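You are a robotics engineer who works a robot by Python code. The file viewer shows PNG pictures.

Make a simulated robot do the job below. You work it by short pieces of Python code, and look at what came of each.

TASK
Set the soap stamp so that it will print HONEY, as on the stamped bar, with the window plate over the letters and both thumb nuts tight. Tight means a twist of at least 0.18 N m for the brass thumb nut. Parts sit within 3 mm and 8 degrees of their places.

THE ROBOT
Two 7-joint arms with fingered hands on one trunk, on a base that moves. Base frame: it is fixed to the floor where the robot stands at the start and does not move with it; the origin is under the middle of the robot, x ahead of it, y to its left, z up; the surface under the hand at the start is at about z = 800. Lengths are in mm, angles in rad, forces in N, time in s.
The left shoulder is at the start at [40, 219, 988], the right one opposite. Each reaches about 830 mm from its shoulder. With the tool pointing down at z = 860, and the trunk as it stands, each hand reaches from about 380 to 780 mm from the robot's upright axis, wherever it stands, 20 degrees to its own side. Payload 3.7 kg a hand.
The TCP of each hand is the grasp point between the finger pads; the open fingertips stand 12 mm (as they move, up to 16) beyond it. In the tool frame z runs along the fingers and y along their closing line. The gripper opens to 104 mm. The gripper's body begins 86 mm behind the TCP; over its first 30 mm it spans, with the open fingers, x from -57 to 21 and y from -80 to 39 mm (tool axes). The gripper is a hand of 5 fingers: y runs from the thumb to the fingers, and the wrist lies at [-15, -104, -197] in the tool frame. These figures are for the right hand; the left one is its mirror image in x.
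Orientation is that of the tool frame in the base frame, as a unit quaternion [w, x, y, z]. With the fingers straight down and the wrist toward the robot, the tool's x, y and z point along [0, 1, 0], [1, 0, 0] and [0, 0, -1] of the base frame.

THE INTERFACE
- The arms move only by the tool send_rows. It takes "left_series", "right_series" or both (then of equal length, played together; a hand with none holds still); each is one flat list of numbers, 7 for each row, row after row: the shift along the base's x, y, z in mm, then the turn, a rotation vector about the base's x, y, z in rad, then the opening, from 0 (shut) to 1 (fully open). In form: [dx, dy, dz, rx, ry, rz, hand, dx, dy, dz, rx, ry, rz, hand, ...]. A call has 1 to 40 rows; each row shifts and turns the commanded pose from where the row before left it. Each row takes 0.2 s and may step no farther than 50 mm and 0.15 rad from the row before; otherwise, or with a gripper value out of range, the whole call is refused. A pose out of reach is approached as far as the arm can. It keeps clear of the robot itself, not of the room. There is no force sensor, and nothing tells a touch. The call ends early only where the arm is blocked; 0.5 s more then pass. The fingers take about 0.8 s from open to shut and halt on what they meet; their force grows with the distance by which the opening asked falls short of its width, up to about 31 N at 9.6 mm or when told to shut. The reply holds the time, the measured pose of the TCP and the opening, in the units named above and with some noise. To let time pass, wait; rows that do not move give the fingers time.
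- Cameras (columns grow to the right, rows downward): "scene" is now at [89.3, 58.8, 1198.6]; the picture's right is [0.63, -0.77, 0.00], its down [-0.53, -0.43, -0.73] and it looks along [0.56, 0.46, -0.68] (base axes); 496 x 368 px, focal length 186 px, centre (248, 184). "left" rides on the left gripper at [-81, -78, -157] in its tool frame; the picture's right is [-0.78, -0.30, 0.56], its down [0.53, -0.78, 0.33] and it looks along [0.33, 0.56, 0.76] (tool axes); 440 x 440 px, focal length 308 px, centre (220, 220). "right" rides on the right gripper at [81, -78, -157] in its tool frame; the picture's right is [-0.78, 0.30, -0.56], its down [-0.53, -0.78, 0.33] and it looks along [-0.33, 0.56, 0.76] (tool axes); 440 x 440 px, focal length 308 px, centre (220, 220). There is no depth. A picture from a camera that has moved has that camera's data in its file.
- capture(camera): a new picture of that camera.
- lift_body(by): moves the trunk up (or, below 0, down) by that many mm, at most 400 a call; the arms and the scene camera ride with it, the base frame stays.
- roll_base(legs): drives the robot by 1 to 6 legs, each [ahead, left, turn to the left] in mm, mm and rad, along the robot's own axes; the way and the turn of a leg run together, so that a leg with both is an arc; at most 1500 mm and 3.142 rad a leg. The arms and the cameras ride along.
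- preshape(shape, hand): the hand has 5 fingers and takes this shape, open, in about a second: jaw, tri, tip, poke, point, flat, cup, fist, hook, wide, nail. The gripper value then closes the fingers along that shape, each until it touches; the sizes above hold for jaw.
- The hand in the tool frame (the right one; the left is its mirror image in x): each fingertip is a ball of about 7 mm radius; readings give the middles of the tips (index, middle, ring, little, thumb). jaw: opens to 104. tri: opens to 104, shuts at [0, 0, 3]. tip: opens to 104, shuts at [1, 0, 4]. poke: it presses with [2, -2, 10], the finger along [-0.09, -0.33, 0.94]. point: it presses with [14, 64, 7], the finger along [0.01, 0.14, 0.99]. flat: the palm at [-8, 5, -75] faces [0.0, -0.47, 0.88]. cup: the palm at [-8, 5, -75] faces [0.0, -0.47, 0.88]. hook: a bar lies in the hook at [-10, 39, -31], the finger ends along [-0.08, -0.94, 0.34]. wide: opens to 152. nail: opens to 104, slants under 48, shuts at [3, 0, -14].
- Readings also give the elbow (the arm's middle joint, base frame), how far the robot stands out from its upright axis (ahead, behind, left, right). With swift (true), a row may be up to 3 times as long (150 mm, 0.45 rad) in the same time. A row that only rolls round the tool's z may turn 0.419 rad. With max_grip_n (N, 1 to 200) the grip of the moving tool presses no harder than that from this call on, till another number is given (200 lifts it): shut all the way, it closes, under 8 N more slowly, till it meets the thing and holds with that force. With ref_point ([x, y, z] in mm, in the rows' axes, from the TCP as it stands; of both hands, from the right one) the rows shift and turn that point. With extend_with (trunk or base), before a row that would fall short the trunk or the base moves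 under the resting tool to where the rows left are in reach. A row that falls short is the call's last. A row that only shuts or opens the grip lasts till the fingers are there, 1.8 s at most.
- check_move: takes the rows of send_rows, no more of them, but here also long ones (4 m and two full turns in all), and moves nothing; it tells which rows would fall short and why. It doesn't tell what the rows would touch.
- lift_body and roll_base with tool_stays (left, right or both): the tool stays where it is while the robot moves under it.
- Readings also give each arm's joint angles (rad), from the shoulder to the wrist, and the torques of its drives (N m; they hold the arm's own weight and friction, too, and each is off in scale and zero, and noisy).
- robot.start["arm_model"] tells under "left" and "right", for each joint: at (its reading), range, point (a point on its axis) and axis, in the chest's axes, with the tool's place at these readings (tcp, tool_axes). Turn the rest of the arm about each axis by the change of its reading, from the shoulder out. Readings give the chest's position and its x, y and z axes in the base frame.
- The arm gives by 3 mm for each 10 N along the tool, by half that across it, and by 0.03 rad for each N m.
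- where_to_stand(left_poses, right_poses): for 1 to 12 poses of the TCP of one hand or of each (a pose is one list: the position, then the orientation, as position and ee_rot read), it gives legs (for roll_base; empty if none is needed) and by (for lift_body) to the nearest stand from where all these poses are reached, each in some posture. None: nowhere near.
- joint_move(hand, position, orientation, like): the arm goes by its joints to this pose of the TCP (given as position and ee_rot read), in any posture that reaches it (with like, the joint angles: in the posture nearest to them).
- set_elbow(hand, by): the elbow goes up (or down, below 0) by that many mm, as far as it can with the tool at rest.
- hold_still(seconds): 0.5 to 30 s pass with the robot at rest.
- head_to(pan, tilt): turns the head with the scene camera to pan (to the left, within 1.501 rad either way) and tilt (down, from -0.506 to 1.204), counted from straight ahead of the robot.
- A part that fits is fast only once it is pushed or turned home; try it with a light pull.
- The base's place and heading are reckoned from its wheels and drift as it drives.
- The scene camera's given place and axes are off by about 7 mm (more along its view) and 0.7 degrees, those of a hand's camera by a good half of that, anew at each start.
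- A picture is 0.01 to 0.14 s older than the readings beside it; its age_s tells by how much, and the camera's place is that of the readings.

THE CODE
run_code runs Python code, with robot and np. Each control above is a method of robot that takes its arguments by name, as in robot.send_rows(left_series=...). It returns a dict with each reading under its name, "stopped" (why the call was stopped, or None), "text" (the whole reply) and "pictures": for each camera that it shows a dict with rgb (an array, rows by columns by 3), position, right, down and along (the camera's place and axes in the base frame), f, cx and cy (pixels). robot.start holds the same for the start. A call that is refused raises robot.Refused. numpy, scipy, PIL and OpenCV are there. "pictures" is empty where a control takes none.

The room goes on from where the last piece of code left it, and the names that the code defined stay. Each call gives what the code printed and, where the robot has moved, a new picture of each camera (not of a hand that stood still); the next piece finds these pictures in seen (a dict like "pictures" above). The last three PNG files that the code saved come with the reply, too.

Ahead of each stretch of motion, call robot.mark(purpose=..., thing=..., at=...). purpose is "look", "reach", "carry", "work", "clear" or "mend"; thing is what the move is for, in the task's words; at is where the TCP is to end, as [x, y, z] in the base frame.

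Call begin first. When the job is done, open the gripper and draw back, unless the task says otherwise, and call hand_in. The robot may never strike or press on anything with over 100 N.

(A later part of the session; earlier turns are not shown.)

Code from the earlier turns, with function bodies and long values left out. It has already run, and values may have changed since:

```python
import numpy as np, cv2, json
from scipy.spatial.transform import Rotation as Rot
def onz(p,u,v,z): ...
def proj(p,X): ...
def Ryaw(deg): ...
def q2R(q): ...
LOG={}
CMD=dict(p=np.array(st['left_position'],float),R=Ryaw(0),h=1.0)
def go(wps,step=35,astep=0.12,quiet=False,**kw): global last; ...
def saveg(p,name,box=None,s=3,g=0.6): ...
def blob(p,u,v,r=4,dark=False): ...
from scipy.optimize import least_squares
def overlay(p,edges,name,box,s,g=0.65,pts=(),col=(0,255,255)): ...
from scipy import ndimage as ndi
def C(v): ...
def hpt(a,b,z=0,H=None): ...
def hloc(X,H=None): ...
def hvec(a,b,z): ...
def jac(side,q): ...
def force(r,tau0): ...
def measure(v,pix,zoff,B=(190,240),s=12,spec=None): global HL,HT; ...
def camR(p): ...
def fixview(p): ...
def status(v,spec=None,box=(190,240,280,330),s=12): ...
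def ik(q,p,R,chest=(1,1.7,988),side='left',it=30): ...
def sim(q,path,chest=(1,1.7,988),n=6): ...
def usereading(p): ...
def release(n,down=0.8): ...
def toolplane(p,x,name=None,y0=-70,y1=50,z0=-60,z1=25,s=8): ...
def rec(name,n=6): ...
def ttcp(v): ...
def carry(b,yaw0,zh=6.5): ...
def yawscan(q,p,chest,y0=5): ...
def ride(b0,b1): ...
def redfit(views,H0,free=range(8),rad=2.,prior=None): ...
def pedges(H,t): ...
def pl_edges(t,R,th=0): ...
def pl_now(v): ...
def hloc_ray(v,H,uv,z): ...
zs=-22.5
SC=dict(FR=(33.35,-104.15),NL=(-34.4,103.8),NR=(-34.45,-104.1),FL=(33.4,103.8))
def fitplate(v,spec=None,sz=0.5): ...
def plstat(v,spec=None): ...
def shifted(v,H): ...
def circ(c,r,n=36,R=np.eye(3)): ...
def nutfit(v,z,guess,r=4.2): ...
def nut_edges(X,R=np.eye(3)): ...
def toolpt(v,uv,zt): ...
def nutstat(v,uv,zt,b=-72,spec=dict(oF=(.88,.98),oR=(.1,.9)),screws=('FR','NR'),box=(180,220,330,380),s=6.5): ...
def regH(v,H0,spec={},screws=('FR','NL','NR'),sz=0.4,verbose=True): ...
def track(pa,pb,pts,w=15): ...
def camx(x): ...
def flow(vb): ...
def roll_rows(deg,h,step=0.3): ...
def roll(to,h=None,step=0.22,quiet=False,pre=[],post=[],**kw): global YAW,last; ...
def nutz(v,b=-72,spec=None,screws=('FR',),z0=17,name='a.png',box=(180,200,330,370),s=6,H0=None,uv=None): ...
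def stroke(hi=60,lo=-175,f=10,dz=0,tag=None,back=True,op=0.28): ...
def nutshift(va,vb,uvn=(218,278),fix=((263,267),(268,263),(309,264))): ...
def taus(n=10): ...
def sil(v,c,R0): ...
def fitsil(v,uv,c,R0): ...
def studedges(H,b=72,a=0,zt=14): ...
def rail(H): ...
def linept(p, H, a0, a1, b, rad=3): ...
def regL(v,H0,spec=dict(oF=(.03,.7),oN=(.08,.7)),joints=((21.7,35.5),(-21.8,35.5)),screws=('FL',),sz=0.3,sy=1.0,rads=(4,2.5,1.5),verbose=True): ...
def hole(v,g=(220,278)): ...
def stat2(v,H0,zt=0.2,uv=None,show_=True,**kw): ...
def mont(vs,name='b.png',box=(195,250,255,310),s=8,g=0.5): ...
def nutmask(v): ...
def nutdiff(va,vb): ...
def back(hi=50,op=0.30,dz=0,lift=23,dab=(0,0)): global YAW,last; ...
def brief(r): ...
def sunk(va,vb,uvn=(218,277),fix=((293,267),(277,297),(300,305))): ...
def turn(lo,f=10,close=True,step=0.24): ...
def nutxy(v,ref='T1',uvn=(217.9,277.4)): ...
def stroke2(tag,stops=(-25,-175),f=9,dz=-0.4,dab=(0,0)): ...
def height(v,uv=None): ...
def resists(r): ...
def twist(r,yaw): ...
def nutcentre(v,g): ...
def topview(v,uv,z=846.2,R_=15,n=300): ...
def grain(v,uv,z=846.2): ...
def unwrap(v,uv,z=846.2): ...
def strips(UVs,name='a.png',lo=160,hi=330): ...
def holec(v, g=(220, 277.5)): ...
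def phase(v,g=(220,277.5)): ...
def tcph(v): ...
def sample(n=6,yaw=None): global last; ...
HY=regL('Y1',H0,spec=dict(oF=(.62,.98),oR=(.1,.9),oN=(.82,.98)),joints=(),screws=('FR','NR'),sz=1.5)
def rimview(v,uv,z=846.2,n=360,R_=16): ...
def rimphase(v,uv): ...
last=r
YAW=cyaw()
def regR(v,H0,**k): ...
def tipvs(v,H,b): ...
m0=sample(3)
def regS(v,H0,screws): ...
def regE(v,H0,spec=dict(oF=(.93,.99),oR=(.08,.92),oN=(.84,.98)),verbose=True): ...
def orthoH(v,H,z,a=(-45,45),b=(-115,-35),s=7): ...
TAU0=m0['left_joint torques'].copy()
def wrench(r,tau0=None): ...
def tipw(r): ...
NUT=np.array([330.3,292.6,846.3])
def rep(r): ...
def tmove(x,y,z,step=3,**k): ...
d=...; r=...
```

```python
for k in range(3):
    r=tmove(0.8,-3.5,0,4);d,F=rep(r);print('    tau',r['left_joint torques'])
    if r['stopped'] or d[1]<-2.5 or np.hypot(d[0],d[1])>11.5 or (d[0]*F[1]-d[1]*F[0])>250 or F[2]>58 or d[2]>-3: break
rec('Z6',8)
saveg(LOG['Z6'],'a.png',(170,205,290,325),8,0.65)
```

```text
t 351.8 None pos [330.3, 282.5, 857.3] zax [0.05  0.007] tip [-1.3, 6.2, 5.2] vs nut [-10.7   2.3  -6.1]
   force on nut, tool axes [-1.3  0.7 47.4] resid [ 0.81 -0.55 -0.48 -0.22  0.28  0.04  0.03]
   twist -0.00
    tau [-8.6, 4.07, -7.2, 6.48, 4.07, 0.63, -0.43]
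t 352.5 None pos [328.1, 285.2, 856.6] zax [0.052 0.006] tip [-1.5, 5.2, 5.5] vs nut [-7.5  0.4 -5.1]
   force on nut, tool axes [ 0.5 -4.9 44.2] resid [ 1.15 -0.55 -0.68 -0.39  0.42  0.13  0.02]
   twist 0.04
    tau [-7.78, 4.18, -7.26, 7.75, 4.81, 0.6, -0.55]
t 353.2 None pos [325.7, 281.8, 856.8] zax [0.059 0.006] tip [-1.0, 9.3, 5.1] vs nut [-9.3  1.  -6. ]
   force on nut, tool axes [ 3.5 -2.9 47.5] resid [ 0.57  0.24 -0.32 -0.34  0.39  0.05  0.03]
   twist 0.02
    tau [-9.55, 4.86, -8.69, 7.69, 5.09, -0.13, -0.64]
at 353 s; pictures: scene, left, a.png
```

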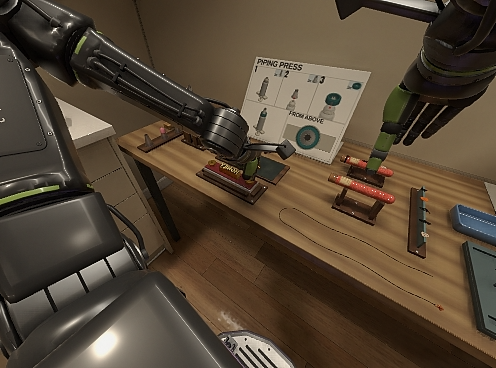

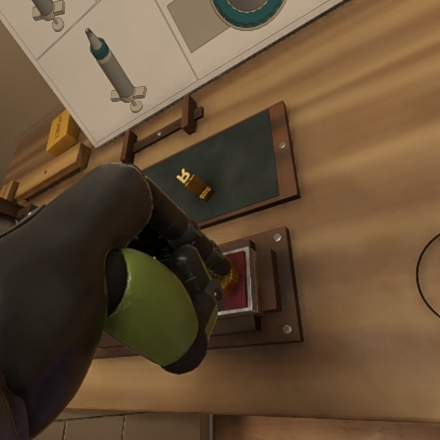

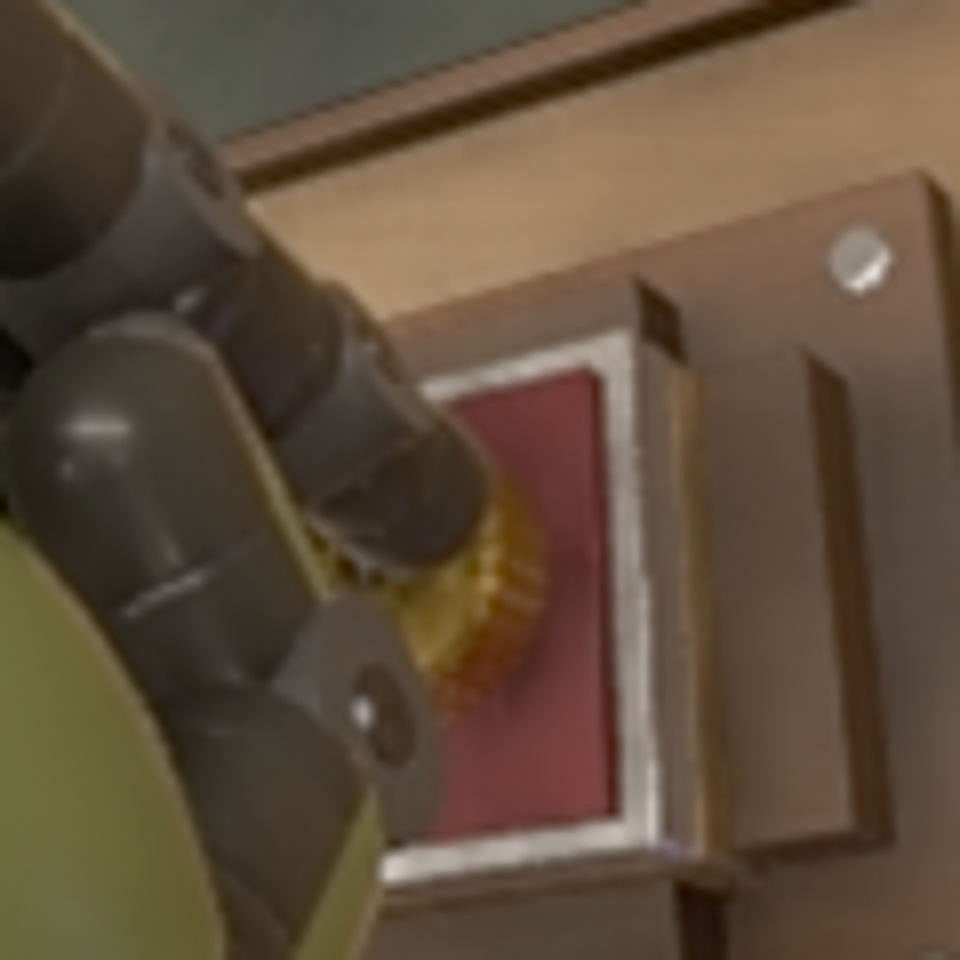

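```python
robot.mark(purpose='mend',thing='right thumb nut',at=[336.5,301,860])
Ry=Ryaw(YAW);P=CMD['p'].copy();HOV=P-Ry@np.array([3.7,-21,22.6])
r=go([(HOV+Ry@np.array([0.5,-4,12]),None,1.0,7),(HOV+Ry@np.array([0,0,-3]),None,1.0,6),(HOV+Ry@np.array([12.3,5.0,-3]),None,1.0,8),(HOV+Ry@np.array([12.3,5.0,-0.5]),None,1.0,8)],quiet=True);rep(r)
rec('Z7',8)
def rimfit(v,X0):
    # centre of the nut from its outer silhouette against the red plate (camera side), z known
    p=C(v);a=LOG[v]['rgb']+2.;f=(a[...,1]-a[...,2])/a[...,0];c=proj(p,X0);pts=[]
    return c
p=C('Z7');q=LOG['Z7'];T=q['tcp']+q['R']@q['tips'][0]
def ballc(p,T,r_=6.3):
    n=(T-p['position']);n/=np.linalg.norm(n);e1=np.cross(n,[0,0,1]);e1/=np.linalg.norm(e1);e2=np.cross(n,e1)
    return [(T+r_*(np.cos(a)*e1+np.sin(a)*e2),T+r_*(np.cos(a+.2)*e1+np.sin(a+.2)*e2)) for a in np.arange(0,6.28,.2)]
overlay(p,circ(NUT,12.4)+circ(NUT,2.5)+ballc(p,T),'a.png',(190,240,290,340),10)
```

```text
t 355.3 None pos [335.9, 300.4, 860.7] zax [ 0.004 -0.001] tip [-1.7, 0.9, 3.2] vs nut [  3.2   9.2 -11.2]
   force on nut, tool axes [-0.9  0.1  0.6] resid [-0.57  1.22  0.25  0.24 -0.16 -0.15  0.03]
   twist 0.01
at 355 s; pictures: scene, left, a.png
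```

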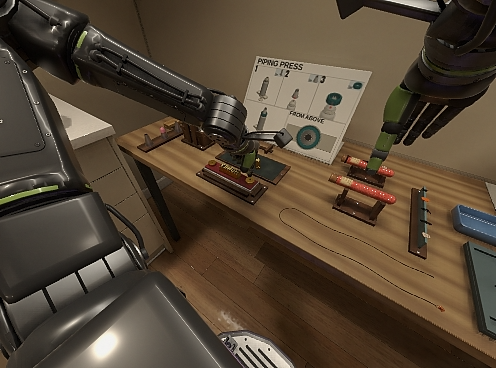

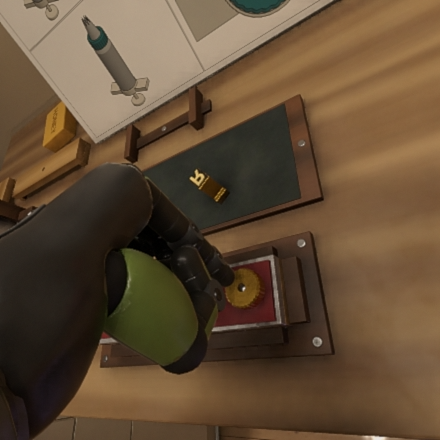

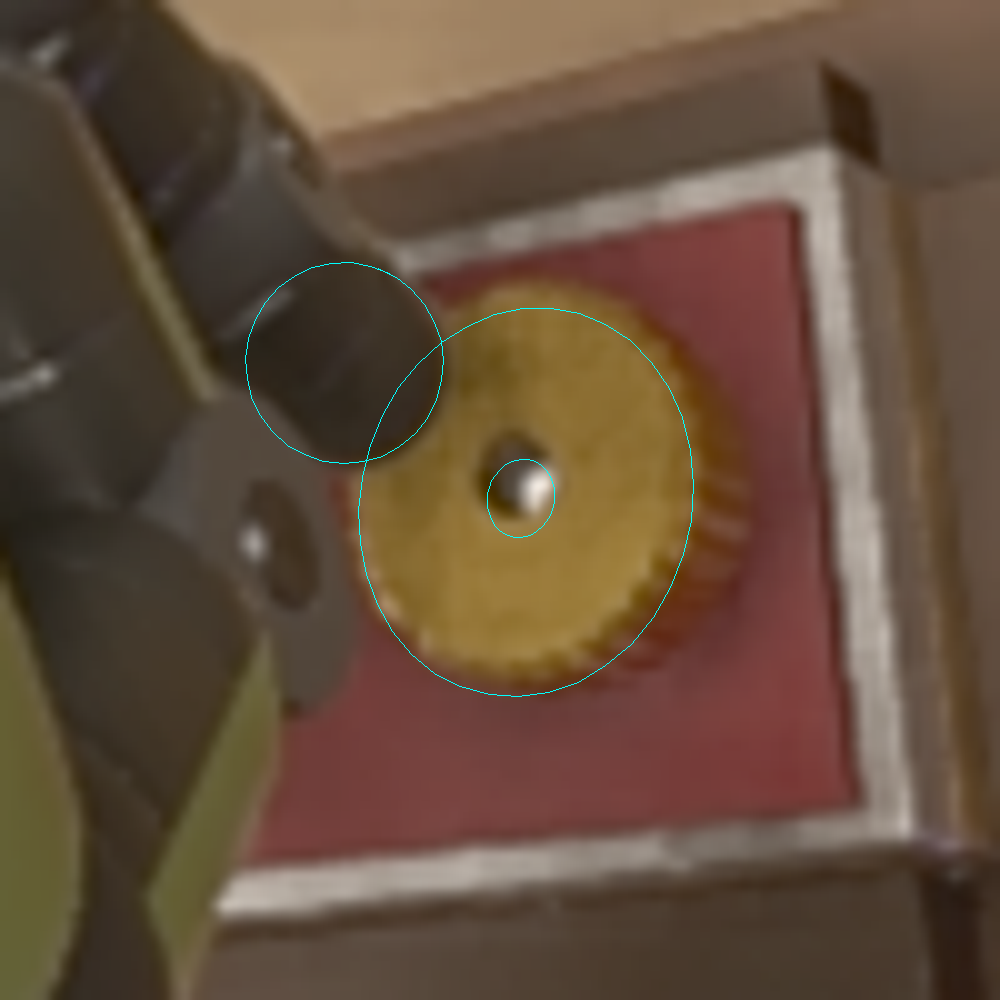

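```python
uv=holec('Z7',(241.5,287.5));NUT=onz(C('Z7'),*uv,846.3);print(uv,NUT,'teeth',rimphase('Z7',uv),phase('Z7',(241.5,287.5)))
TAU0=(TAU0+np.array(last['left_joint torques']))/2
q=LOG['Z7'];d=Ryaw(YAW).T@(q['tcp']+q['R']@np.array([-2.3,0.2,3.6])-NUT);print(d)
robot.mark(purpose='work',thing='right thumb nut',at=[338,299,856.5])
P=CMD['p']+Ryaw(YAW)@np.array([2.5-d[0],9.2-d[1],0])
r=go([(P+[0,0,-3],None,1.0,4),(P+Ryaw(YAW)@np.array([0.5,-0.5,10]),None,1.0,4),(P+Ryaw(YAW)@np.array([0.5,-4.5,21]),None,1.0,4)],quiet=True);d,F=rep(r)
rec('Z8',6);Fpre=F
saveg(LOG['Z8'],'a.png',(190,240,290,340),9,0.65)
```

```text
(np.float64(241.49921622781642), np.float64(287.1875050540865)) [332.01433549 293.0509518  846.3       ] teeth  8.9(0.1)  3.2(0.4) 12.2(0.4)  3.8(0.7)  8.1(0.8)  2.0(0.8) 10.7(1.0)  9.4(0.6) (11.0, 0.11)
[  2.84161238   6.70948729 -10.80644951]
t 356.9 None pos [337.5, 301.6, 855.3] zax [0.034 0.001] tip [-2.7, -2.4, 2.2] vs nut [ 2.9  6.1 -6.8]
   force on nut, tool axes [-2.9 -0.7 36.8] resid [ 0.97 -0.82 -0.56 -0.49  0.39  0.29 -0.04]
   twist 0.02
at 357 s; pictures: scene, left, a.png
```

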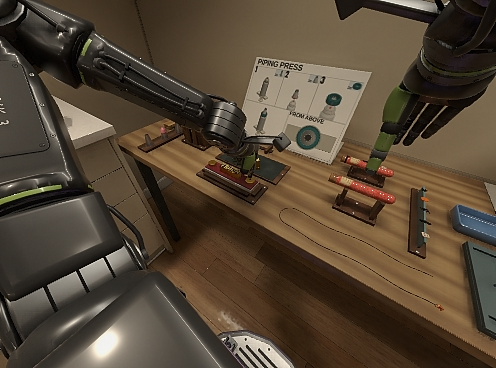

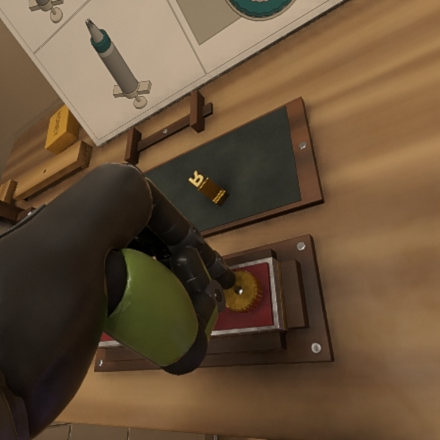

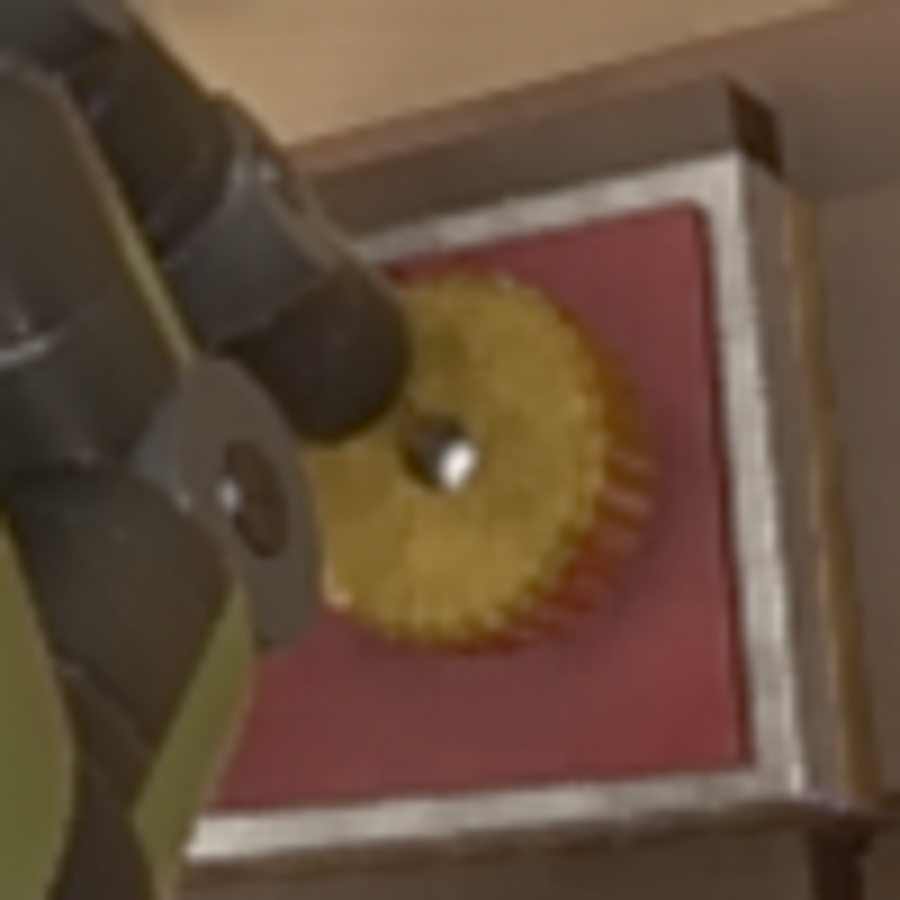

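```python
def ballfit(v,g):
    # fit a circle to the fingertip's outline against the brass
    a=LOG[v]['rgb'];f=a[...,1]-a[...,2];c=np.array(g,float)
    for it in range(3):
        pts=[]
        for t in np.radians(np.arange(-25,100,6)):
            rr=np.arange(6,14,0.1);u=c[0]+rr*np.cos(t);w=c[1]+rr*np.sin(t);s=ndi.map_coordinates(f,[w-.5,u-.5],order=1)
            lo,hi=s[:10].mean(),s[-10:].mean()
            if hi-lo>15: j=np.argmax(s>(lo+hi)/2);pts.append((u[j],w[j]))
        pts=np.array(pts);c=least_squares(lambda x:np.hypot(*(pts-x).T)-10.0,c,loss='soft_l1',f_scale=.4).x
    return c,len(pts)
def lever(v,gb,gh):
    p=C(v);c,n=ballfit(v,gb);h=holec(v,gh);d=Ryaw(YAW).T@(onz(p,*c,846.3+6.6)-onz(p,*h,846.3))
    print('   ',v,'ball px',c.round(1),n,'hole px',np.round(h,1),'tip vs axis',d[:2].round(1),'teeth',rimphase(v,h).split(') ')[5:7],phase(v,gh));return d,c,h
lever('Z7',(225,276.5),(241.5,287.2));d,cb,ch=lever('Z8',(227,280),(238.9,290.2))
```

```text
Z7 ball px [225. 277.] 20 hole px [241.5 287.2] tip vs axis [5.5 9.1] teeth [' 2.0(0.8', '10.7(1.0'] (11.0, 0.11)
    Z8 ball px [225.9 279.2] 19 hole px [238.3 289.6] tip vs axis [2.7 7.3] teeth [' 0.2(0.0', '10.2(1.1'] (10.8, 0.12)
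at 357 s; pictures: none, as the robot has not moved
```

```python
for k in range(4):
    r=tmove(-2.5,0.5,1.2 if k<3 else 0,4);d,F=rep(r);v='ZA%d'%k;rec(v,6)
    d,cb,ch=lever(v,cb,ch);tw=(d[0]*F[1]-d[1]*F[0])/1000;print('    twist by picture lever %.2f'%tw)
    if r['stopped'] or d[0]<-3 or np.hypot(d[0],d[1])>11 or tw>0.25 or F[2]>56: break
saveg(LOG[v],'a.png',(190,240,290,340),9,0.65)
```

```text
t 357.6 None pos [337.0, 300.5, 856.1] zax [0.037 0.005] tip [-2.2, -1.0, 2.9] vs nut [ 2.6  6.7 -6.9]
   force on nut, tool axes [-10.3   0.5  41. ] resid [-0.05  0.6   0.03 -0.67  0.58  0.17 -0.03]
   twist 0.07
    ZA0 ball px [225.9 279. ] 21 hole px [239.4 291. ] tip vs axis [3.1 8.6] teeth [' 6.5(0.4', '10.4(1.3'] (10.6, 0.11)
    twist by picture lever 0.09
t 358.1 None pos [338.2, 299.5, 855.6] zax [0.032 0.008] tip [-3.2, -1.8, 1.7] vs nut [ 0.2  6.5 -7.6]
   force on nut, tool axes [-15.7   4.   43.6] resid [-0.06  0.29  0.1  -0.76  0.56  0.29 -0.07]
   twist 0.10
    ZA1 ball px [225.8 279.2] 20 hole px [238.1 289.8] tip vs axis [2.5 7.4] teeth [' 3.2(0.3', ' 9.1(1.4'] (10.2, 0.12)
    twist by picture lever 0.13
t 358.8 None pos [338.6, 300.9, 855.7] zax [0.033 0.014] tip [-3.2, -1.8, 1.7] vs nut [ 1.3  7.4 -7.6]
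   force on nut, tool axes [-21.6   2.4  46.4] resid [ 0.16 -0.39  0.05 -0.93  0.56  0.54 -0.15]
   twist 0.16
    ZA2 ball px [226. 280.] 20 hole px [238.3 290.9] tip vs axis [2.5 7.5] teeth [' 4.3(0.1', ' 9.3(1.3'] (9.9, 0.12)
    twist by picture lever 0.17
t 359.5 None pos [340.0, 296.6, 853.6] zax [0.032 0.012] tip [-3.2, -1.8, 1.7] vs nut [-3.2  7.  -5.5]
   force on nut, tool axes [-21.5   5.3  46.8] resid [ 0.29 -0.33 -0.1  -0.77  0.41  0.54 -0.14]
   twist 0.13
    ZA3 ball px [226.1 280. ] 17 hole px [233.9 293. ] tip vs axis [-1.   7.1] teeth ['11.2(0.3', ' 8.5(1.2'] (9.1, 0.13)
    twist by picture lever 0.15
at 359 s; pictures: scene, left, a.png
```

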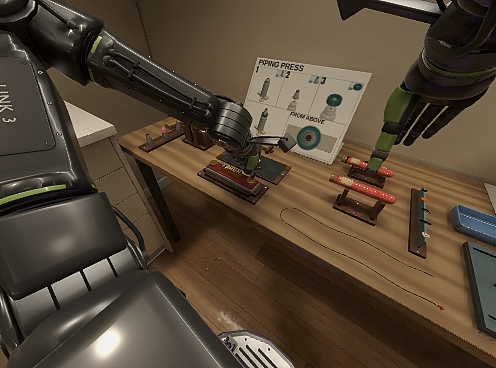

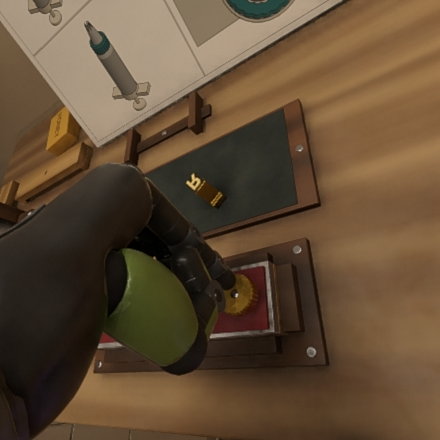

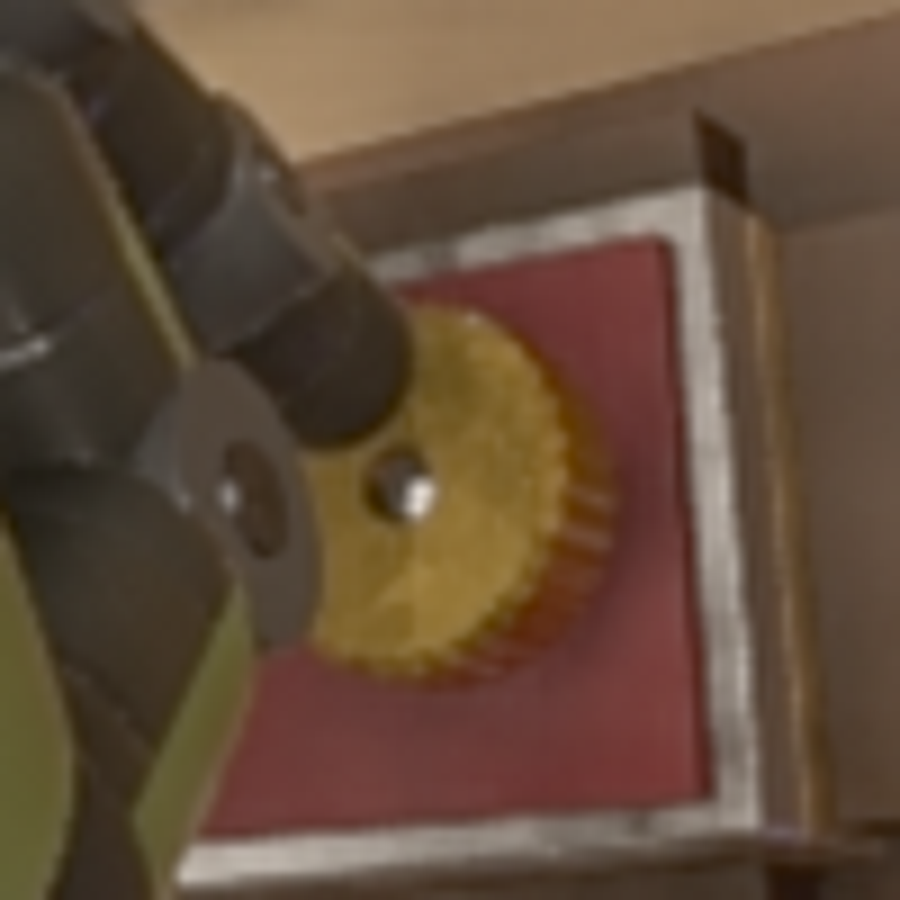

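```python
robot.mark(purpose='work',thing='right thumb nut',at=[340.5,302.5,856.5])
Ry=Ryaw(YAW);P2=P+Ry@np.array([0,3.0,0])
r=go([(P+Ry@np.array([-3,-1.5,14]),None,1.0,6),(P+Ry@np.array([-3,0,-2]),None,1.0,6),(P2+Ry@np.array([0,0,-2]),None,1.0,6),(P2+Ry@np.array([0,0,2]),None,1.0,4),(P2+Ry@np.array([0.3,-0.3,9]),None,1.0,3.5)],quiet=True);d,F=rep(r)
rec('ZB',8);d,cb,ch=lever('ZB',(225.5,278),(242,290))
saveg(LOG['ZB'],'a.png',(190,240,290,340),9,0.65)
```

```text
t 362.1 None pos [340.5, 303.0, 853.9] zax [ 0.009 -0.001] tip [-1.6, -0.4, 2.7] vs nut [ 4.1 11.4 -4.9]
   force on nut, tool axes [ 0.1 -0.9  4.3] resid [ 0.46 -0.23 -0.32 -0.16  0.17  0.07  0.  ]
   twist -0.00
    ZB ball px [225.6 277.7] 18 hole px [240.5 294.6] tip vs axis [ 2.5 11.8] teeth [' 1.3(0.4', '11.1(1.3'] (10.0, 0.13)
at 362 s; pictures: scene, right, left, a.png
```

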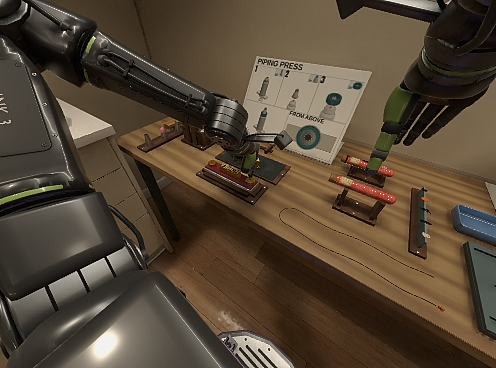

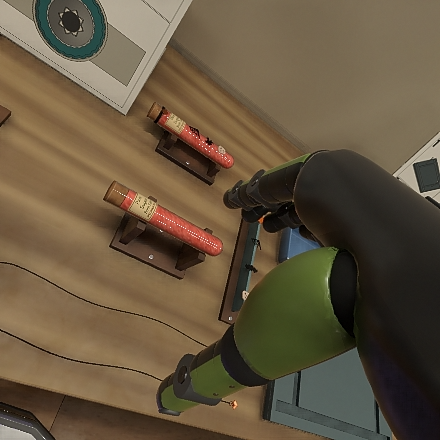

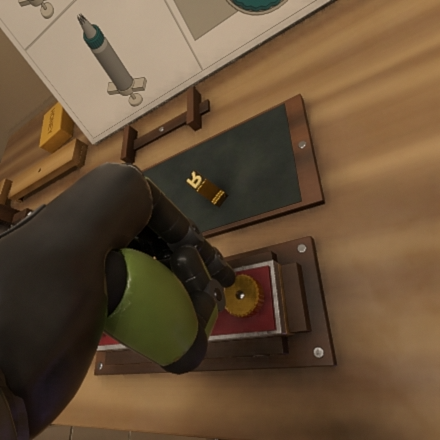

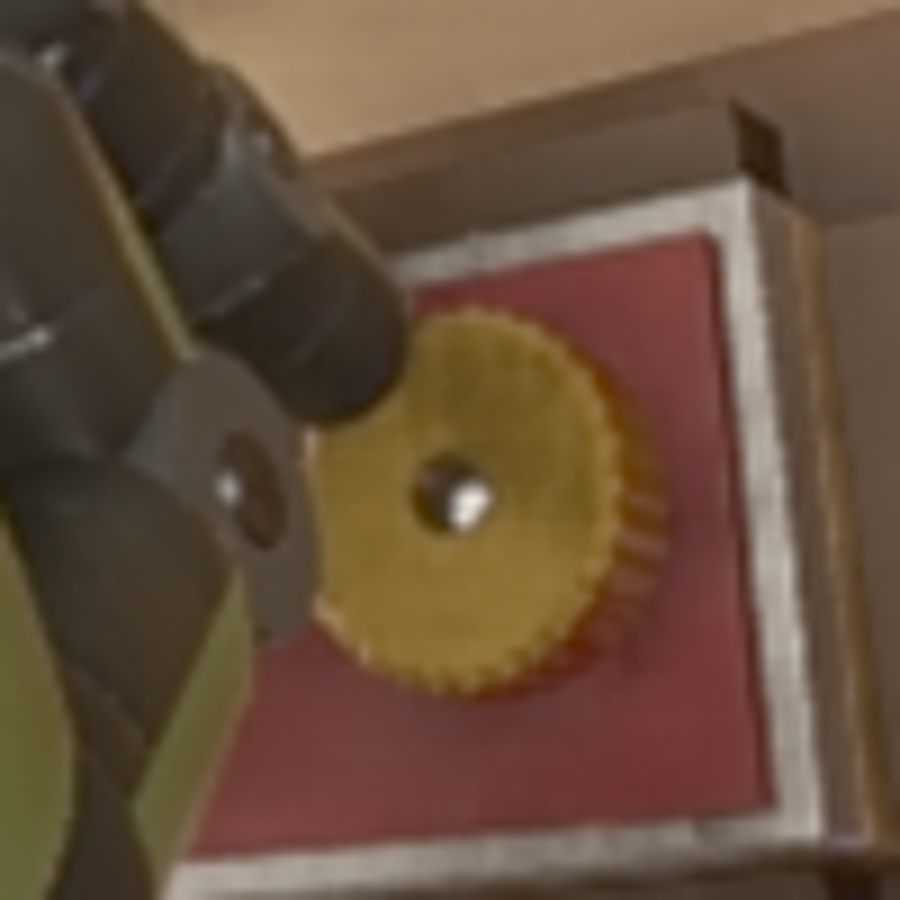

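```python
r=tmove(0,-2.2,0.5,3)
r=tmove(0,-1.5,7,3.5);d,F=rep(r)
rec('ZC',8);d,cb,ch=lever('ZC',cb,(240,293))
saveg(LOG['ZC'],'a.png',(190,240,290,340),9,0.65)
```

```text
t 363.9 None pos [341.8, 302.6, 853.2] zax [0.023 0.002] tip [-1.6, 1.6, 3.3] vs nut [ 3.1 14.5 -3.6]
   force on nut, tool axes [-1.7 -1.8 20. ] resid [ 0.72 -0.06 -0.53 -0.15  0.21  0.04  0.03]
   twist 0.02
    ZC ball px [224.7 277.3] 18 hole px [239.  293.7] tip vs axis [ 2.4 11.3] teeth [' 0.7(0.6', '10.9(1.2'] (10.3, 0.13)
at 364 s; pictures: scene, a.png
```

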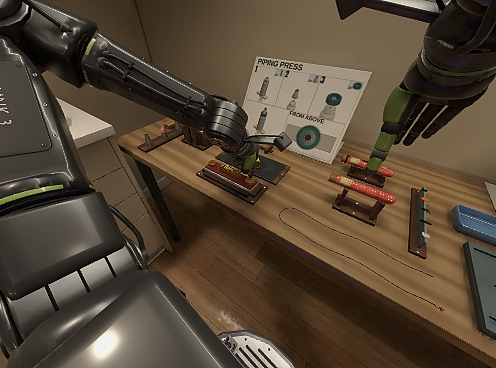

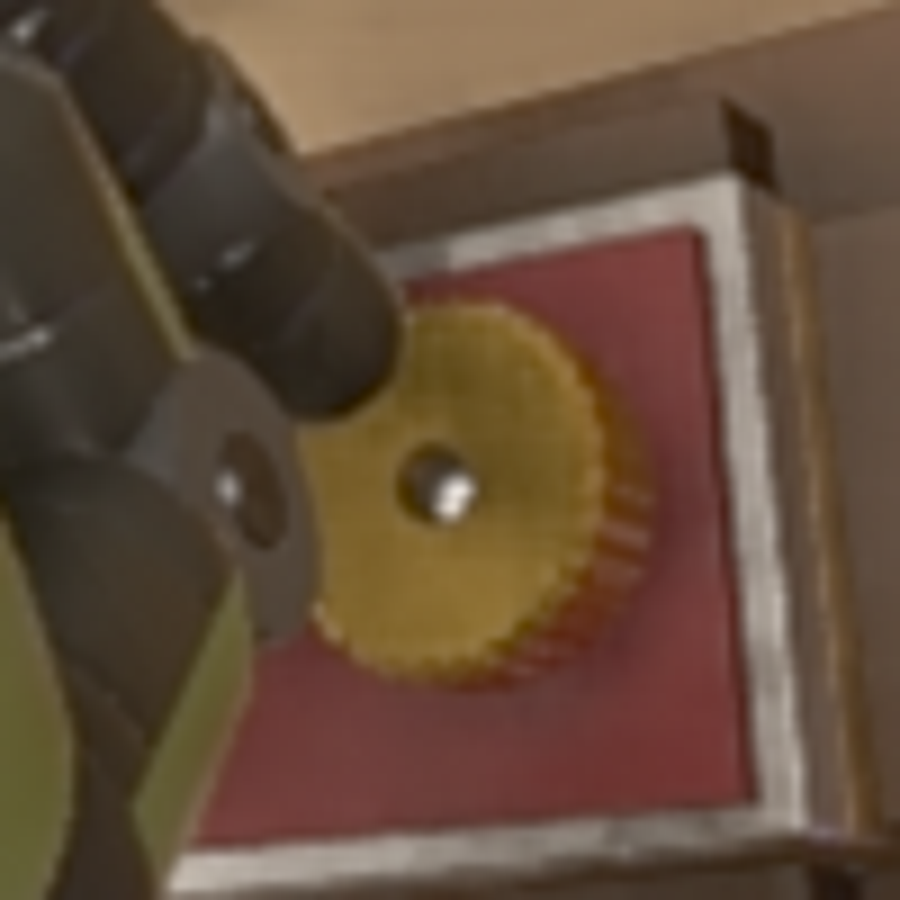

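```python
for v in ['Z7','Z8','ZA0','ZA2','ZA3','ZB','ZC']:
    p=C(v);sc={k:proj(p,hpt(*SC[k],zs,HY)) for k in ('FR','NR','NL')}
    sc={k:blob(p,*u,9) for k,u in sc.items()}
    H=regS(v,HY,sc if v in('Z7','ZB') else sc);print('    tcp vs stud',(hloc(LOG[v]['tcp'],H)-[0,-72,0]).round(1),'read',LOG[v]['tcp'],'pic-read',(LOG[v]['pos_pic']-LOG[v]['position']).round(1))
print(last['chest position'],last['left_joint angles'],last['robot x, y, heading'],CMD['p'])
```

```text
Z7 cradle [320.02 360.86 842.54   7.59] [-3.16 -2.77  1.34  2.83  2.16 -0.65  1.22]
    tcp vs stud [ 7.8 10.  18.2] read [335.9 300.4 860.7] pic-read [-1.  -1.8 -0.7]
Z8 cradle [325.36 365.5  829.6    5.36] [-0.77 -0.19  0.55  0.33  0.16 -0.25 -0.07]
    tcp vs stud [ 6.1  7.2 25.7] read [337.5 301.6 855.3] pic-read [ 0.3 -1.3  0.5]
ZA0 cradle [321.64 361.15 839.73   5.89] [-1.38 -3.02 -0.19  2.55  2.17  0.07  0.94]
    tcp vs stud [ 9.  10.1 16.4] read [337.  300.5 856.1] pic-read [ 0.9 -0.1  0. ]
ZA2 cradle [322.97 362.21 839.79   6.14] [-2.03 -2.96  0.35  2.65  2.2  -0.17  0.95]
    tcp vs stud [ 9.   9.4 15.9] read [338.6 300.9 855.7] pic-read [-0.6 -0.3 -1.3]
ZA3 cradle [323.68 360.7  836.62   5.69] [-1.37 -2.61 -0.03  2.25  1.9  -0.    0.63]
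    tcp vs stud [ 9.9  6.6 17. ] read [340.  296.6 853.6] pic-read [0.2 1.1 1.5]
ZB cradle [322.14 362.45 839.69   6.12] [-1.82 -2.86  0.22  2.57  2.13 -0.16  0.94]
    tcp vs stud [11.9 10.9 14.2] read [340.5 303.  853.9] pic-read [ 0.7 -0.8  0.1]
ZC cradle [323.24 363.22 838.68   6.49] [-2.72 -2.81  0.97  2.72  2.14 -0.47  0.84]
    tcp vs stud [11.6  9.7 14.5] read [341.8 302.6 853.2] pic-read [-1.8 -1.4 -0.6]
[-73.0, -1.5, 987.1] [-0.29, 2.281, 0.265, 2.323, 1.264, -0.969, 1.663] [-72.6, -4.8, -0.006] [339.50946453 298.40880915 841.19312095]
at 364 s; pictures: none, as the robot has not moved
```

```python
def relmove(va,vb,pts):
    pa,pb=C(va),C(vb);uv=np.array([q[:2] for q in pts],float);X=np.array([onz(pa,*q) for q in pts]);ub=track(LOG[va],LOG[vb],[tuple(u) for u in uv.astype(int)],9)+(uv-uv.astype(int))
    def res(x):
        q=dict(pb);q['position']=pa['position']+x[:3];Rm=Rot.from_rotvec(x[3:]).as_matrix()
        for k in ('right','down','along'): q[k]=Rm@pb[k]
        return np.concatenate([(np.array([proj(q,P_) for P_ in X])-ub).ravel()/0.2,x[3:]/0.004])
    s=least_squares(res,np.r_[pb['position']-pa['position'],0,0,0],loss='soft_l1');Rm=Rot.from_rotvec(s.x[3:]).as_matrix()
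    tcp=pa['position']+s.x[:3]-Rm@LOG[vb]['R']@(LOG[vb]['R'].T@(pb['position']-LOG[vb]['tcp']))
    print(va,vb,'tcp by tracking',tcp.round(1),'read',LOG[vb]['tcp'],'rms',(s.fun[:-3].std()*.2).round(2));return tcp
PTS=[(302,247,807.8),(316,348,807.8),(302,146,808),(188,108,812),(197,180,845),(272,257,830),(278,331,830),(332,361,806),(324,203,808),(238,290,846),(112,75,900)][:-1]
for v in ['Z7','ZA0','ZA2','ZA3','ZB','ZC']: relmove('Z8',v,PTS)
```

```text
Z8 Z7 tcp by tracking [335.2 300.5 860.6] read [335.9 300.4 860.7] rms 0.27
Z8 ZA0 tcp by tracking [338.  301.4 856.3] read [337.  300.5 856.1] rms 0.2
Z8 ZA2 tcp by tracking [338.3 301.2 855.4] read [338.6 300.9 855.7] rms 0.23
Z8 ZA3 tcp by tracking [339.8 298.4 855.1] read [340.  296.6 853.6] rms 0.19
Z8 ZB tcp by tracking [341.1 303.2 853.6] read [340.5 303.  853.9] rms 0.37
Z8 ZC tcp by tracking [340.4 302.4 853.1] read [341.8 302.6 853.2] rms 0.18
at 364 s; pictures: none, as the robot has not moved
```

```python
P3=P+Ry@np.array([0,1.0,0])
r=go([(P2+Ry@np.array([0,-1,5]),None,1.0,6),(P3+Ry@np.array([0,0,-2]),None,1.0,4),(P3+Ry@np.array([0,0,2]),None,1.0,4),(P3+Ry@np.array([0.3,-0.8,11]),None,1.0,3.5)],quiet=True);d,F=rep(r)
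rec('ZD',8);d,cb,ch=lever('ZD',cb,(240,292));relmove('Z8','ZD',PTS)
saveg(LOG['ZD'],'a.png',(190,240,290,340),9,0.65)
```

```text
t 366.0 None pos [341.9, 302.9, 853.6] zax [0.01  0.001] tip [-3.3, -1.4, 2.3] vs nut [ 1.7 11.6 -5. ]
   force on nut, tool axes [-1.  -1.  11.2] resid [ 0.8  -0.58 -0.53 -0.09  0.13  0.07  0.01]
   twist 0.01
    ZD ball px [225.9 279.6] 20 hole px [239.1 293.7] tip vs axis [2.1 9.6] teeth [' 3.9(0.2', '10.5(1.2'] (10.5, 0.14)
Z8 ZD tcp by tracking [340.5 302.6 853.3] read [341.9 302.9 853.6] rms 0.28
at 366 s; pictures: scene, a.png
```

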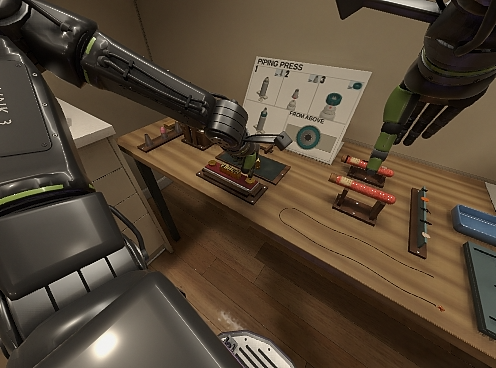

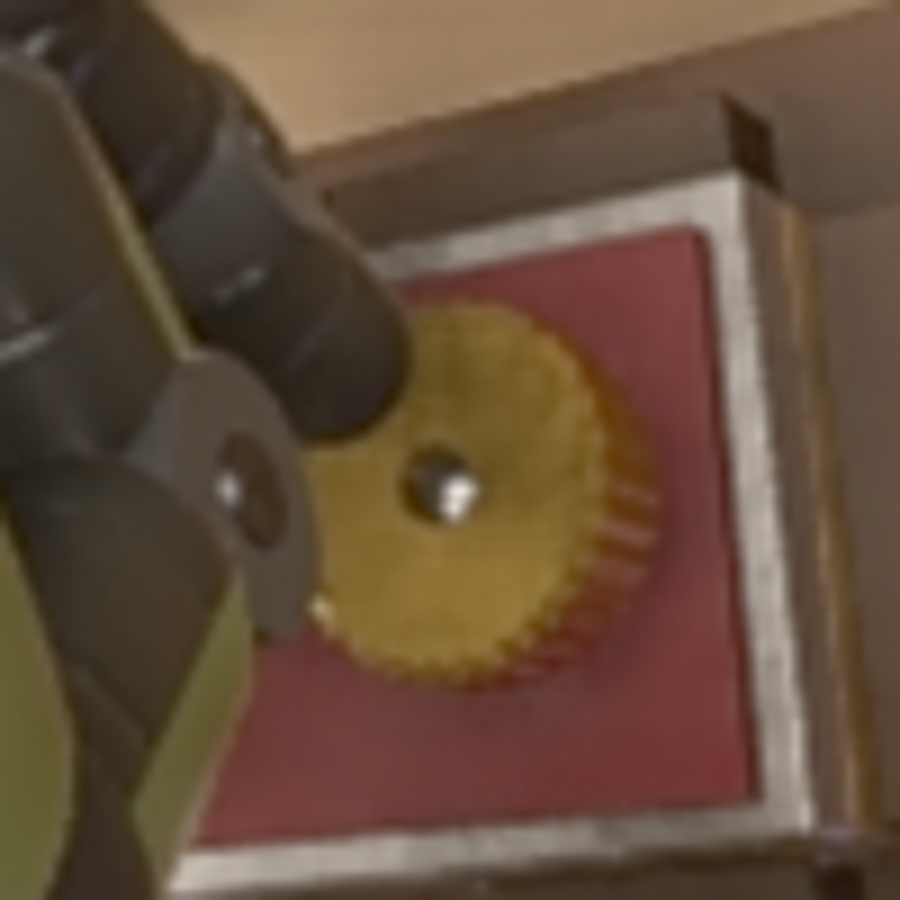

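```python
def push(steps,tag,ref='Z8',goal=0.245):
    global cb,ch
    for k,s in enumerate(steps):
        r=tmove(*s,4);d0,F=rep(r);v='%s%d'%(tag,k);rec(v,6)
        d,cb,ch=lever(v,cb,ch);tw=(d[0]*F[1]-d[1]*F[0])/1000;print('    twist by picture lever %.2f'%tw)
        if r['stopped'] or d[0]<-3 or np.hypot(d[0],d[1])>11.5 or tw>goal or F[2]>62 or d0[2]>-2: break
    saveg(LOG[v],'a.png',(190,240,290,340),9,0.65);return v
v=push([(-2,-1.5,8),(-2,-1.5,6),(-2,-1,4.5),(-2,0,2),(-1.5,0,0.5)],'ZE')
```

```text
t 367.0 None pos [339.0, 300.0, 853.0] zax [0.023 0.002] tip [-2.4, -0.8, 2.1] vs nut [ 1.1  8.4 -4.6]
   force on nut, tool axes [-4.5  0.9 27.6] resid [ 0.36  0.24 -0.3  -0.22  0.21  0.1  -0.  ]
   twist 0.04
    ZE0 ball px [225.8 279. ] 21 hole px [236.9 292.1] tip vs axis [1.1 8.3] teeth [' 4.0(0.5', '10.7(1.3'] (10.6, 0.13)
    twist by picture lever 0.04
t 367.9 None pos [340.3, 300.3, 853.4] zax [0.032 0.008] tip [-2.3, -0.5, 3.5] vs nut [ 1.  10.1 -3.6]
   force on nut, tool axes [-10.9   2.1  41.5] resid [ 0.6   0.21 -0.44 -0.35  0.41  0.03  0.03]
   twist 0.11
    ZE1 ball px [225.3 278.1] 20 hole px [235.6 292.6] tip vs axis [0.3 8.9] teeth [' 6.8(0.1', '11.5(1.1'] (10.9, 0.13)
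    twist by picture lever 0.10
t 368.7 None pos [340.7, 298.2, 851.5] zax [0.034 0.011] tip [-3.4, -2.6, 1.7] vs nut [-2.2  7.4 -3.4]
   force on nut, tool axes [-14.2   1.   51.7] resid [ 1.34 -1.35 -0.74 -0.56  0.5   0.27 -0.02]
   twist 0.10
    ZE2 ball px [225.8 279.2] 18 hole px [233.2 293.5] tip vs axis [-1.6  7.6] teeth [' 5.6(0.2', '10.1(1.2'] (9.9, 0.12)
    twist by picture lever 0.11
t 369.4 None pos [339.8, 297.3, 852.3] zax [0.038 0.011] tip [-2.1, -0.1, 3.6] vs nut [-1.4  8.9 -2.4]
   force on nut, tool axes [-15.6   2.4  53.6] resid [ 0.5  -0.53 -0.15 -0.77  0.55  0.38 -0.09]
   twist 0.13
    ZE3 ball px [225.3 277.6] 18 hole px [231.4 293.1] tip vs axis [-2.7  8. ] teeth [' 6.3(0.4', '10.6(1.4'] (10.8, 0.13)
    twist by picture lever 0.12
t 369.9 stopped stopped in row 1 (left hand): the arm was blocked; the commanded pose is now the measured one pos [344.0, 295.7, 849.9] yaw 22.9 zax [ 0.034  0.011 -0.999] w 0.0
 tips [[-1.2, 7.3, 5.9], [8.5, -4.3, -46.8], [24.6, -6.9, -56.0], [37.5, -9.1, -61.9], [-6.0, -3.9, -41.8]] 
 q [-0.314, 2.297, 0.286, 2.335, 1.229, -0.979, 1.714] elbow [52.2, 449.0, 1185.7] 
 tau [8.28, 7.94, 5.1, -2.34, -0.66, -0.13, 0.04] chest [-70.9, -1.7, 986.2] base [-72.4, -5.1, -0.008]
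t: 369.9
left_position: [344.0, 295.7, 849.9]
left_ee_rot: [0.011, 0.552, 0.833, 0.014]
left_gripper_width: 0.0
left_shape: poke
left_fingertips: [[-1.2, 7.3, 5.9], [8.5, -4.3, -46.8], [24.6, -6.9, -56.0], [37.5, -9.1, -61.9], [-6.0, -3.9, -41.8]]
left_joint angles: [-0.314, 2.297, 0.286, 2.335, 1.229, -0.979, 1.714]
left_joint torques: [8.28, 7.94, 5.1, -2.34, -0.66, -0.13, 0.04]
left_elbow: [52.2, 449.0, 1185.7]
right_position: [351.6, 44.1, 1036.8]
right_ee_rot: [0.0, 0.709, 0.705, -0.001]
right_gripper_width: 103.8
right_shape: jaw
right_fingertips: [[5.5, 58.0, 3.9], [-10.3, 58.7, 4.0], [-28.7, 59.5, 0.1], [-42.7, 56.7, -18.9], [0.0, -58.4, 1.4]]
right_joint angles: [2.112, 0.157, -1.346, 1.62, -1.665, 1.784, -1.702]
right_joint torques: [12.3, 1.76, 7.04, -3.74, -0.57, -0.07, -0.18]
right_elbow: [234.4, -255.9, 1154.3]
left joints allow a turn about the tool's z of: [4.189, -1.745]
trunk travel left (down, up): [-224.0, 247.0]
robot x, y, heading: [-72.4, -5.1, -0.008]
stands out: [501.0, 428.0, 532.0, 308.0]
chest position: [-70.9, -1.7, 986.2]
chest axes: [[1.0, -0.0045, -0.0019], [0.0045, 1.0, -0.0014], [0.0019, 0.0014, 1.0]]
head pan, tilt: [0.686, 0.752]
stopped in row 1 (left hand): the arm was blocked; the commanded pose is now the measured one
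t 369.9 stopped in row 1 (left hand): the arm was blocked; the commanded pose is now the measured one pos [344.0, 295.7, 849.9] zax [0.034 0.011] tip [-1.2, 7.3, 5.9] vs nut [-3.8 19.5  2. ]
   force on nut, tool axes [ 0.4 -0.6 -0.9] resid [ 0.47 -0.5  -0.3   0.05 -0.02  0.01  0.02]
   twist -0.01
Traceback (most recent call last):
  File "code177", line 5, in push
    d,cb,ch=lever(v,cb,ch);tw=(d[0]*F[1]-d[1]*F[0])/1000;print('    twist by picture lever %.2f'%tw)
            ~~~~~^^^^^^^^^
  File "code170", line 13, in lever
    p=C(v);c,n=ballfit(v,gb);h=holec(v,gh);d=Ryaw(YAW).T@(onz(p,*c,846.3+6.6)-onz(p,*h,846.3))
               ~~~~~~~^^^^^^
  File "code170", line 10, in ballfit
    pts=np.array(pts);c=least_squares(lambda x:np.hypot(*(pts-x).T)-10.0,c,loss='soft_l1',f_scale=.4).x
                        ~~~~~~~~~~~~~^^^^^^^^^^^^^^^^^^^^^^^^^^^^^^^^^^^^^^^^^^^^^^^^^^^^^^^^^^^^^^^^
  File "code170", line 10, in <lambda>
    pts=np.array(pts);c=least_squares(lambda x:np.hypot(*(pts-x).T)-10.0,c,loss='soft_l1',f_scale=.4).x
                                                          ~~~^~
ValueError: operands could not be broadcast together with shapes (0,) (2,)
at 370 s; pictures: scene, left
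```

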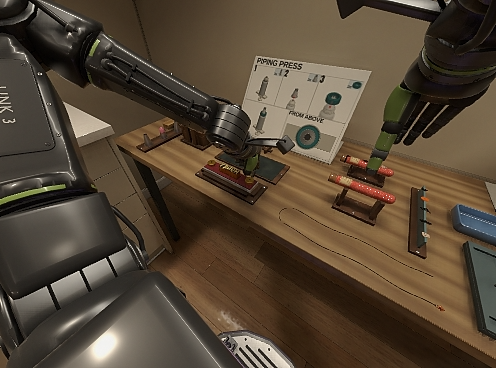

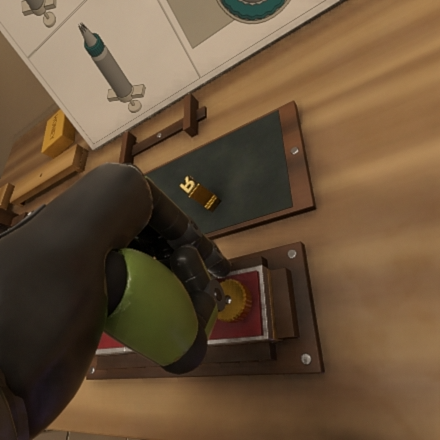

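```python
CMD['p']=np.array(last['left_position'],float);CMD['R']=q2R(last['left_ee_rot']);CMD['h']=1.0
robot.mark(purpose='clear',thing='right thumb nut',at=[343,300,876])
P=CMD['p'].copy();YAW=23.5
r=go([(P+Ryaw(YAW)@np.array([0,1.5,-9]),None,1.0,5),(P+np.array([-4,8,26]),YAW,1.0,10)],quiet=True);brief(r);print(q2R(r['left_ee_rot'])[:,2].round(3))
rec('ZF',10)
p=C('ZF');g=proj(p,NUT);h=holec('ZF',g);print(g,h,onz(p,*h,846.3).round(1),rimphase('ZF',h),phase('ZF',g))
saveg(LOG['ZF'],'a.png',(170,225,350,385),6,0.65)
```

```text
t 371.2 None pos [339.2, 304.6, 876.1] yawerr 0.01 w 0.0 tips [[-1.4, 0.0, 3.5], [8.5, -4.3, -46.8], [-6.0, -3.9, -41.8]] tau [7.15, 9.51, 5.81, -3.02, -0.58, -0.04, 0.01]
[ 0.001 -0.006 -1.   ]
[258.00297211 295.67894489] (np.float64(261.04356524335617), np.float64(296.2793769284363)) [331.5 290.8 846.3]  9.0(0.4)  4.7(0.3)  0.8(0.5) 10.4(0.5)  6.8(0.7)  1.5(0.8) 11.2(1.1)  9.0(0.4) (11.0, 0.13)
at 371 s; pictures: scene, left, a.png
```

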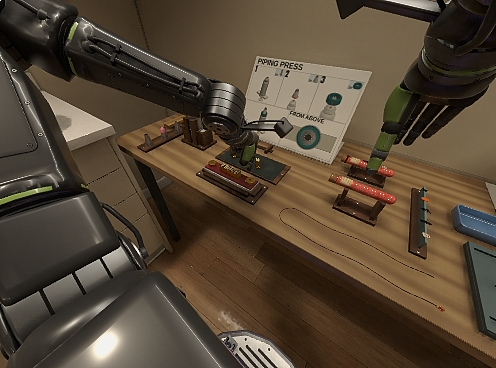

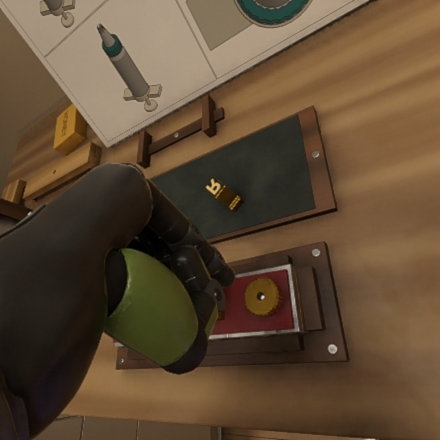

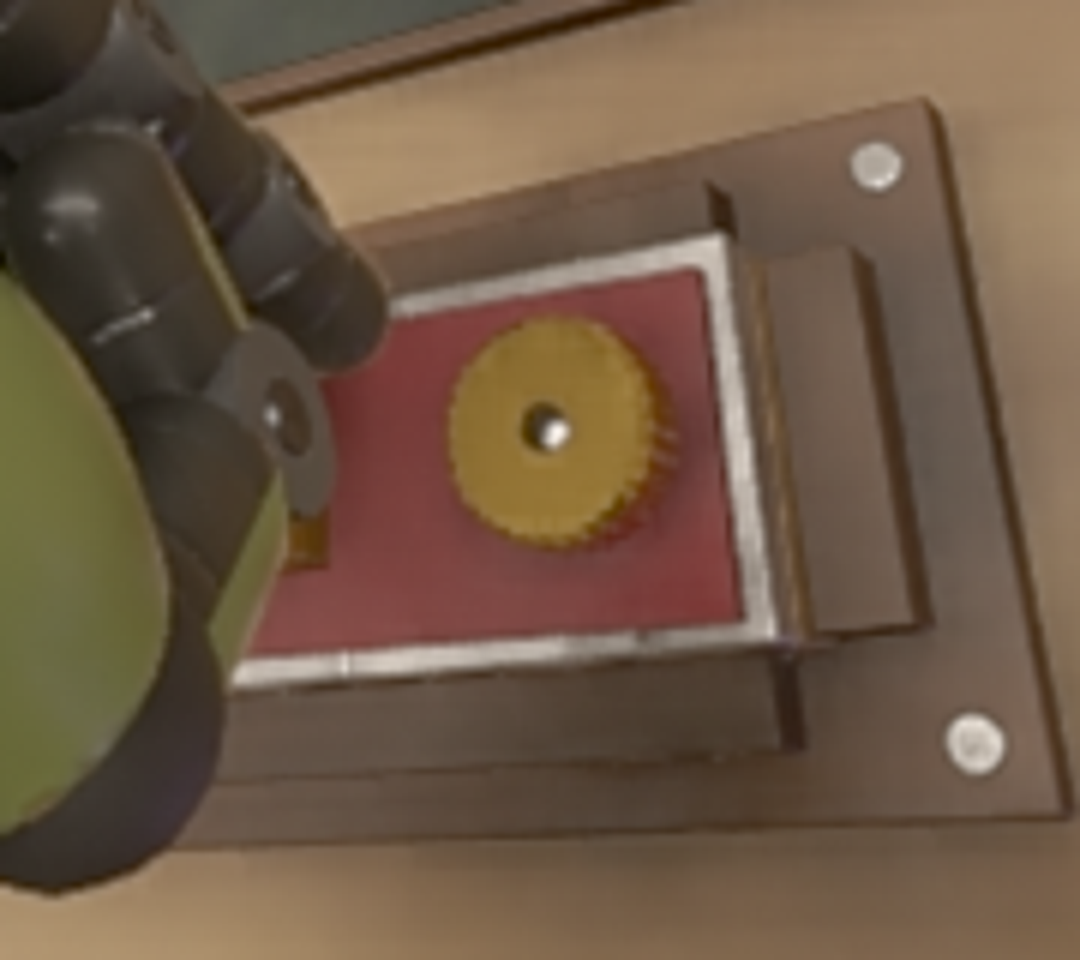

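```python
NUTR=onz(p,*h,846.3);NUT=NUTR+hvec(0,144,0);print(NUT)
Ry=Ryaw(YAW);tipT=np.array([-2.3,0.2,3.6])
T=NUT+Ry@np.array([3,7.8,-13])-Ry@tipT;off=CMD['p']-LOG['ZF']['tcp']
robot.mark(purpose='reach',thing='left thumb nut',at=[float(x) for x in T.round()])
r=go([(T+off+[1.5,-14,12],YAW,1.0,35),(T+off+[0,0,-1.5],YAW,1.0,7)],quiet=True);brief(r)
rec('ZG',10);p=C('ZG');g=proj(p,NUT);h=holec('ZG',g);NUT=onz(p,*h,846.3);print(g,h,NUT.round(1))
q=LOG['ZG'];d=Ry.T@(q['tcp']+q['R']@tipT-NUT);print('tip vs nut',d.round(1))
lever('ZG',(225,277),h)
saveg(LOG['ZG'],'a.png',(190,240,290,340),9,0.65)
```

```text
[316.44520475 433.99383518 846.3       ]
t 373.1 None pos [320.1, 443.4, 862.0] yawerr 0.01 w 0.0 tips [[-1.4, 0.0, 3.5], [8.5, -4.3, -46.8], [-6.0, -3.9, -41.8]] tau [4.63, 13.57, 7.65, -1.9, -0.6, 0.32, 0.02]
[245.18317393 287.00296433] (np.float64(241.32350131044942), np.float64(284.10050138933934)) [318.5 436.9 846.3]
tip vs nut [  3.    4.3 -12.1]
    ZG ball px [225.3 276.9] 19 hole px [241.2 284. ] tip vs axis [6.1 7. ] teeth [' 3.5(0.1', ' 6.3(1.2'] (7.0, 0.15)
at 373 s; pictures: scene, left, a.png
```

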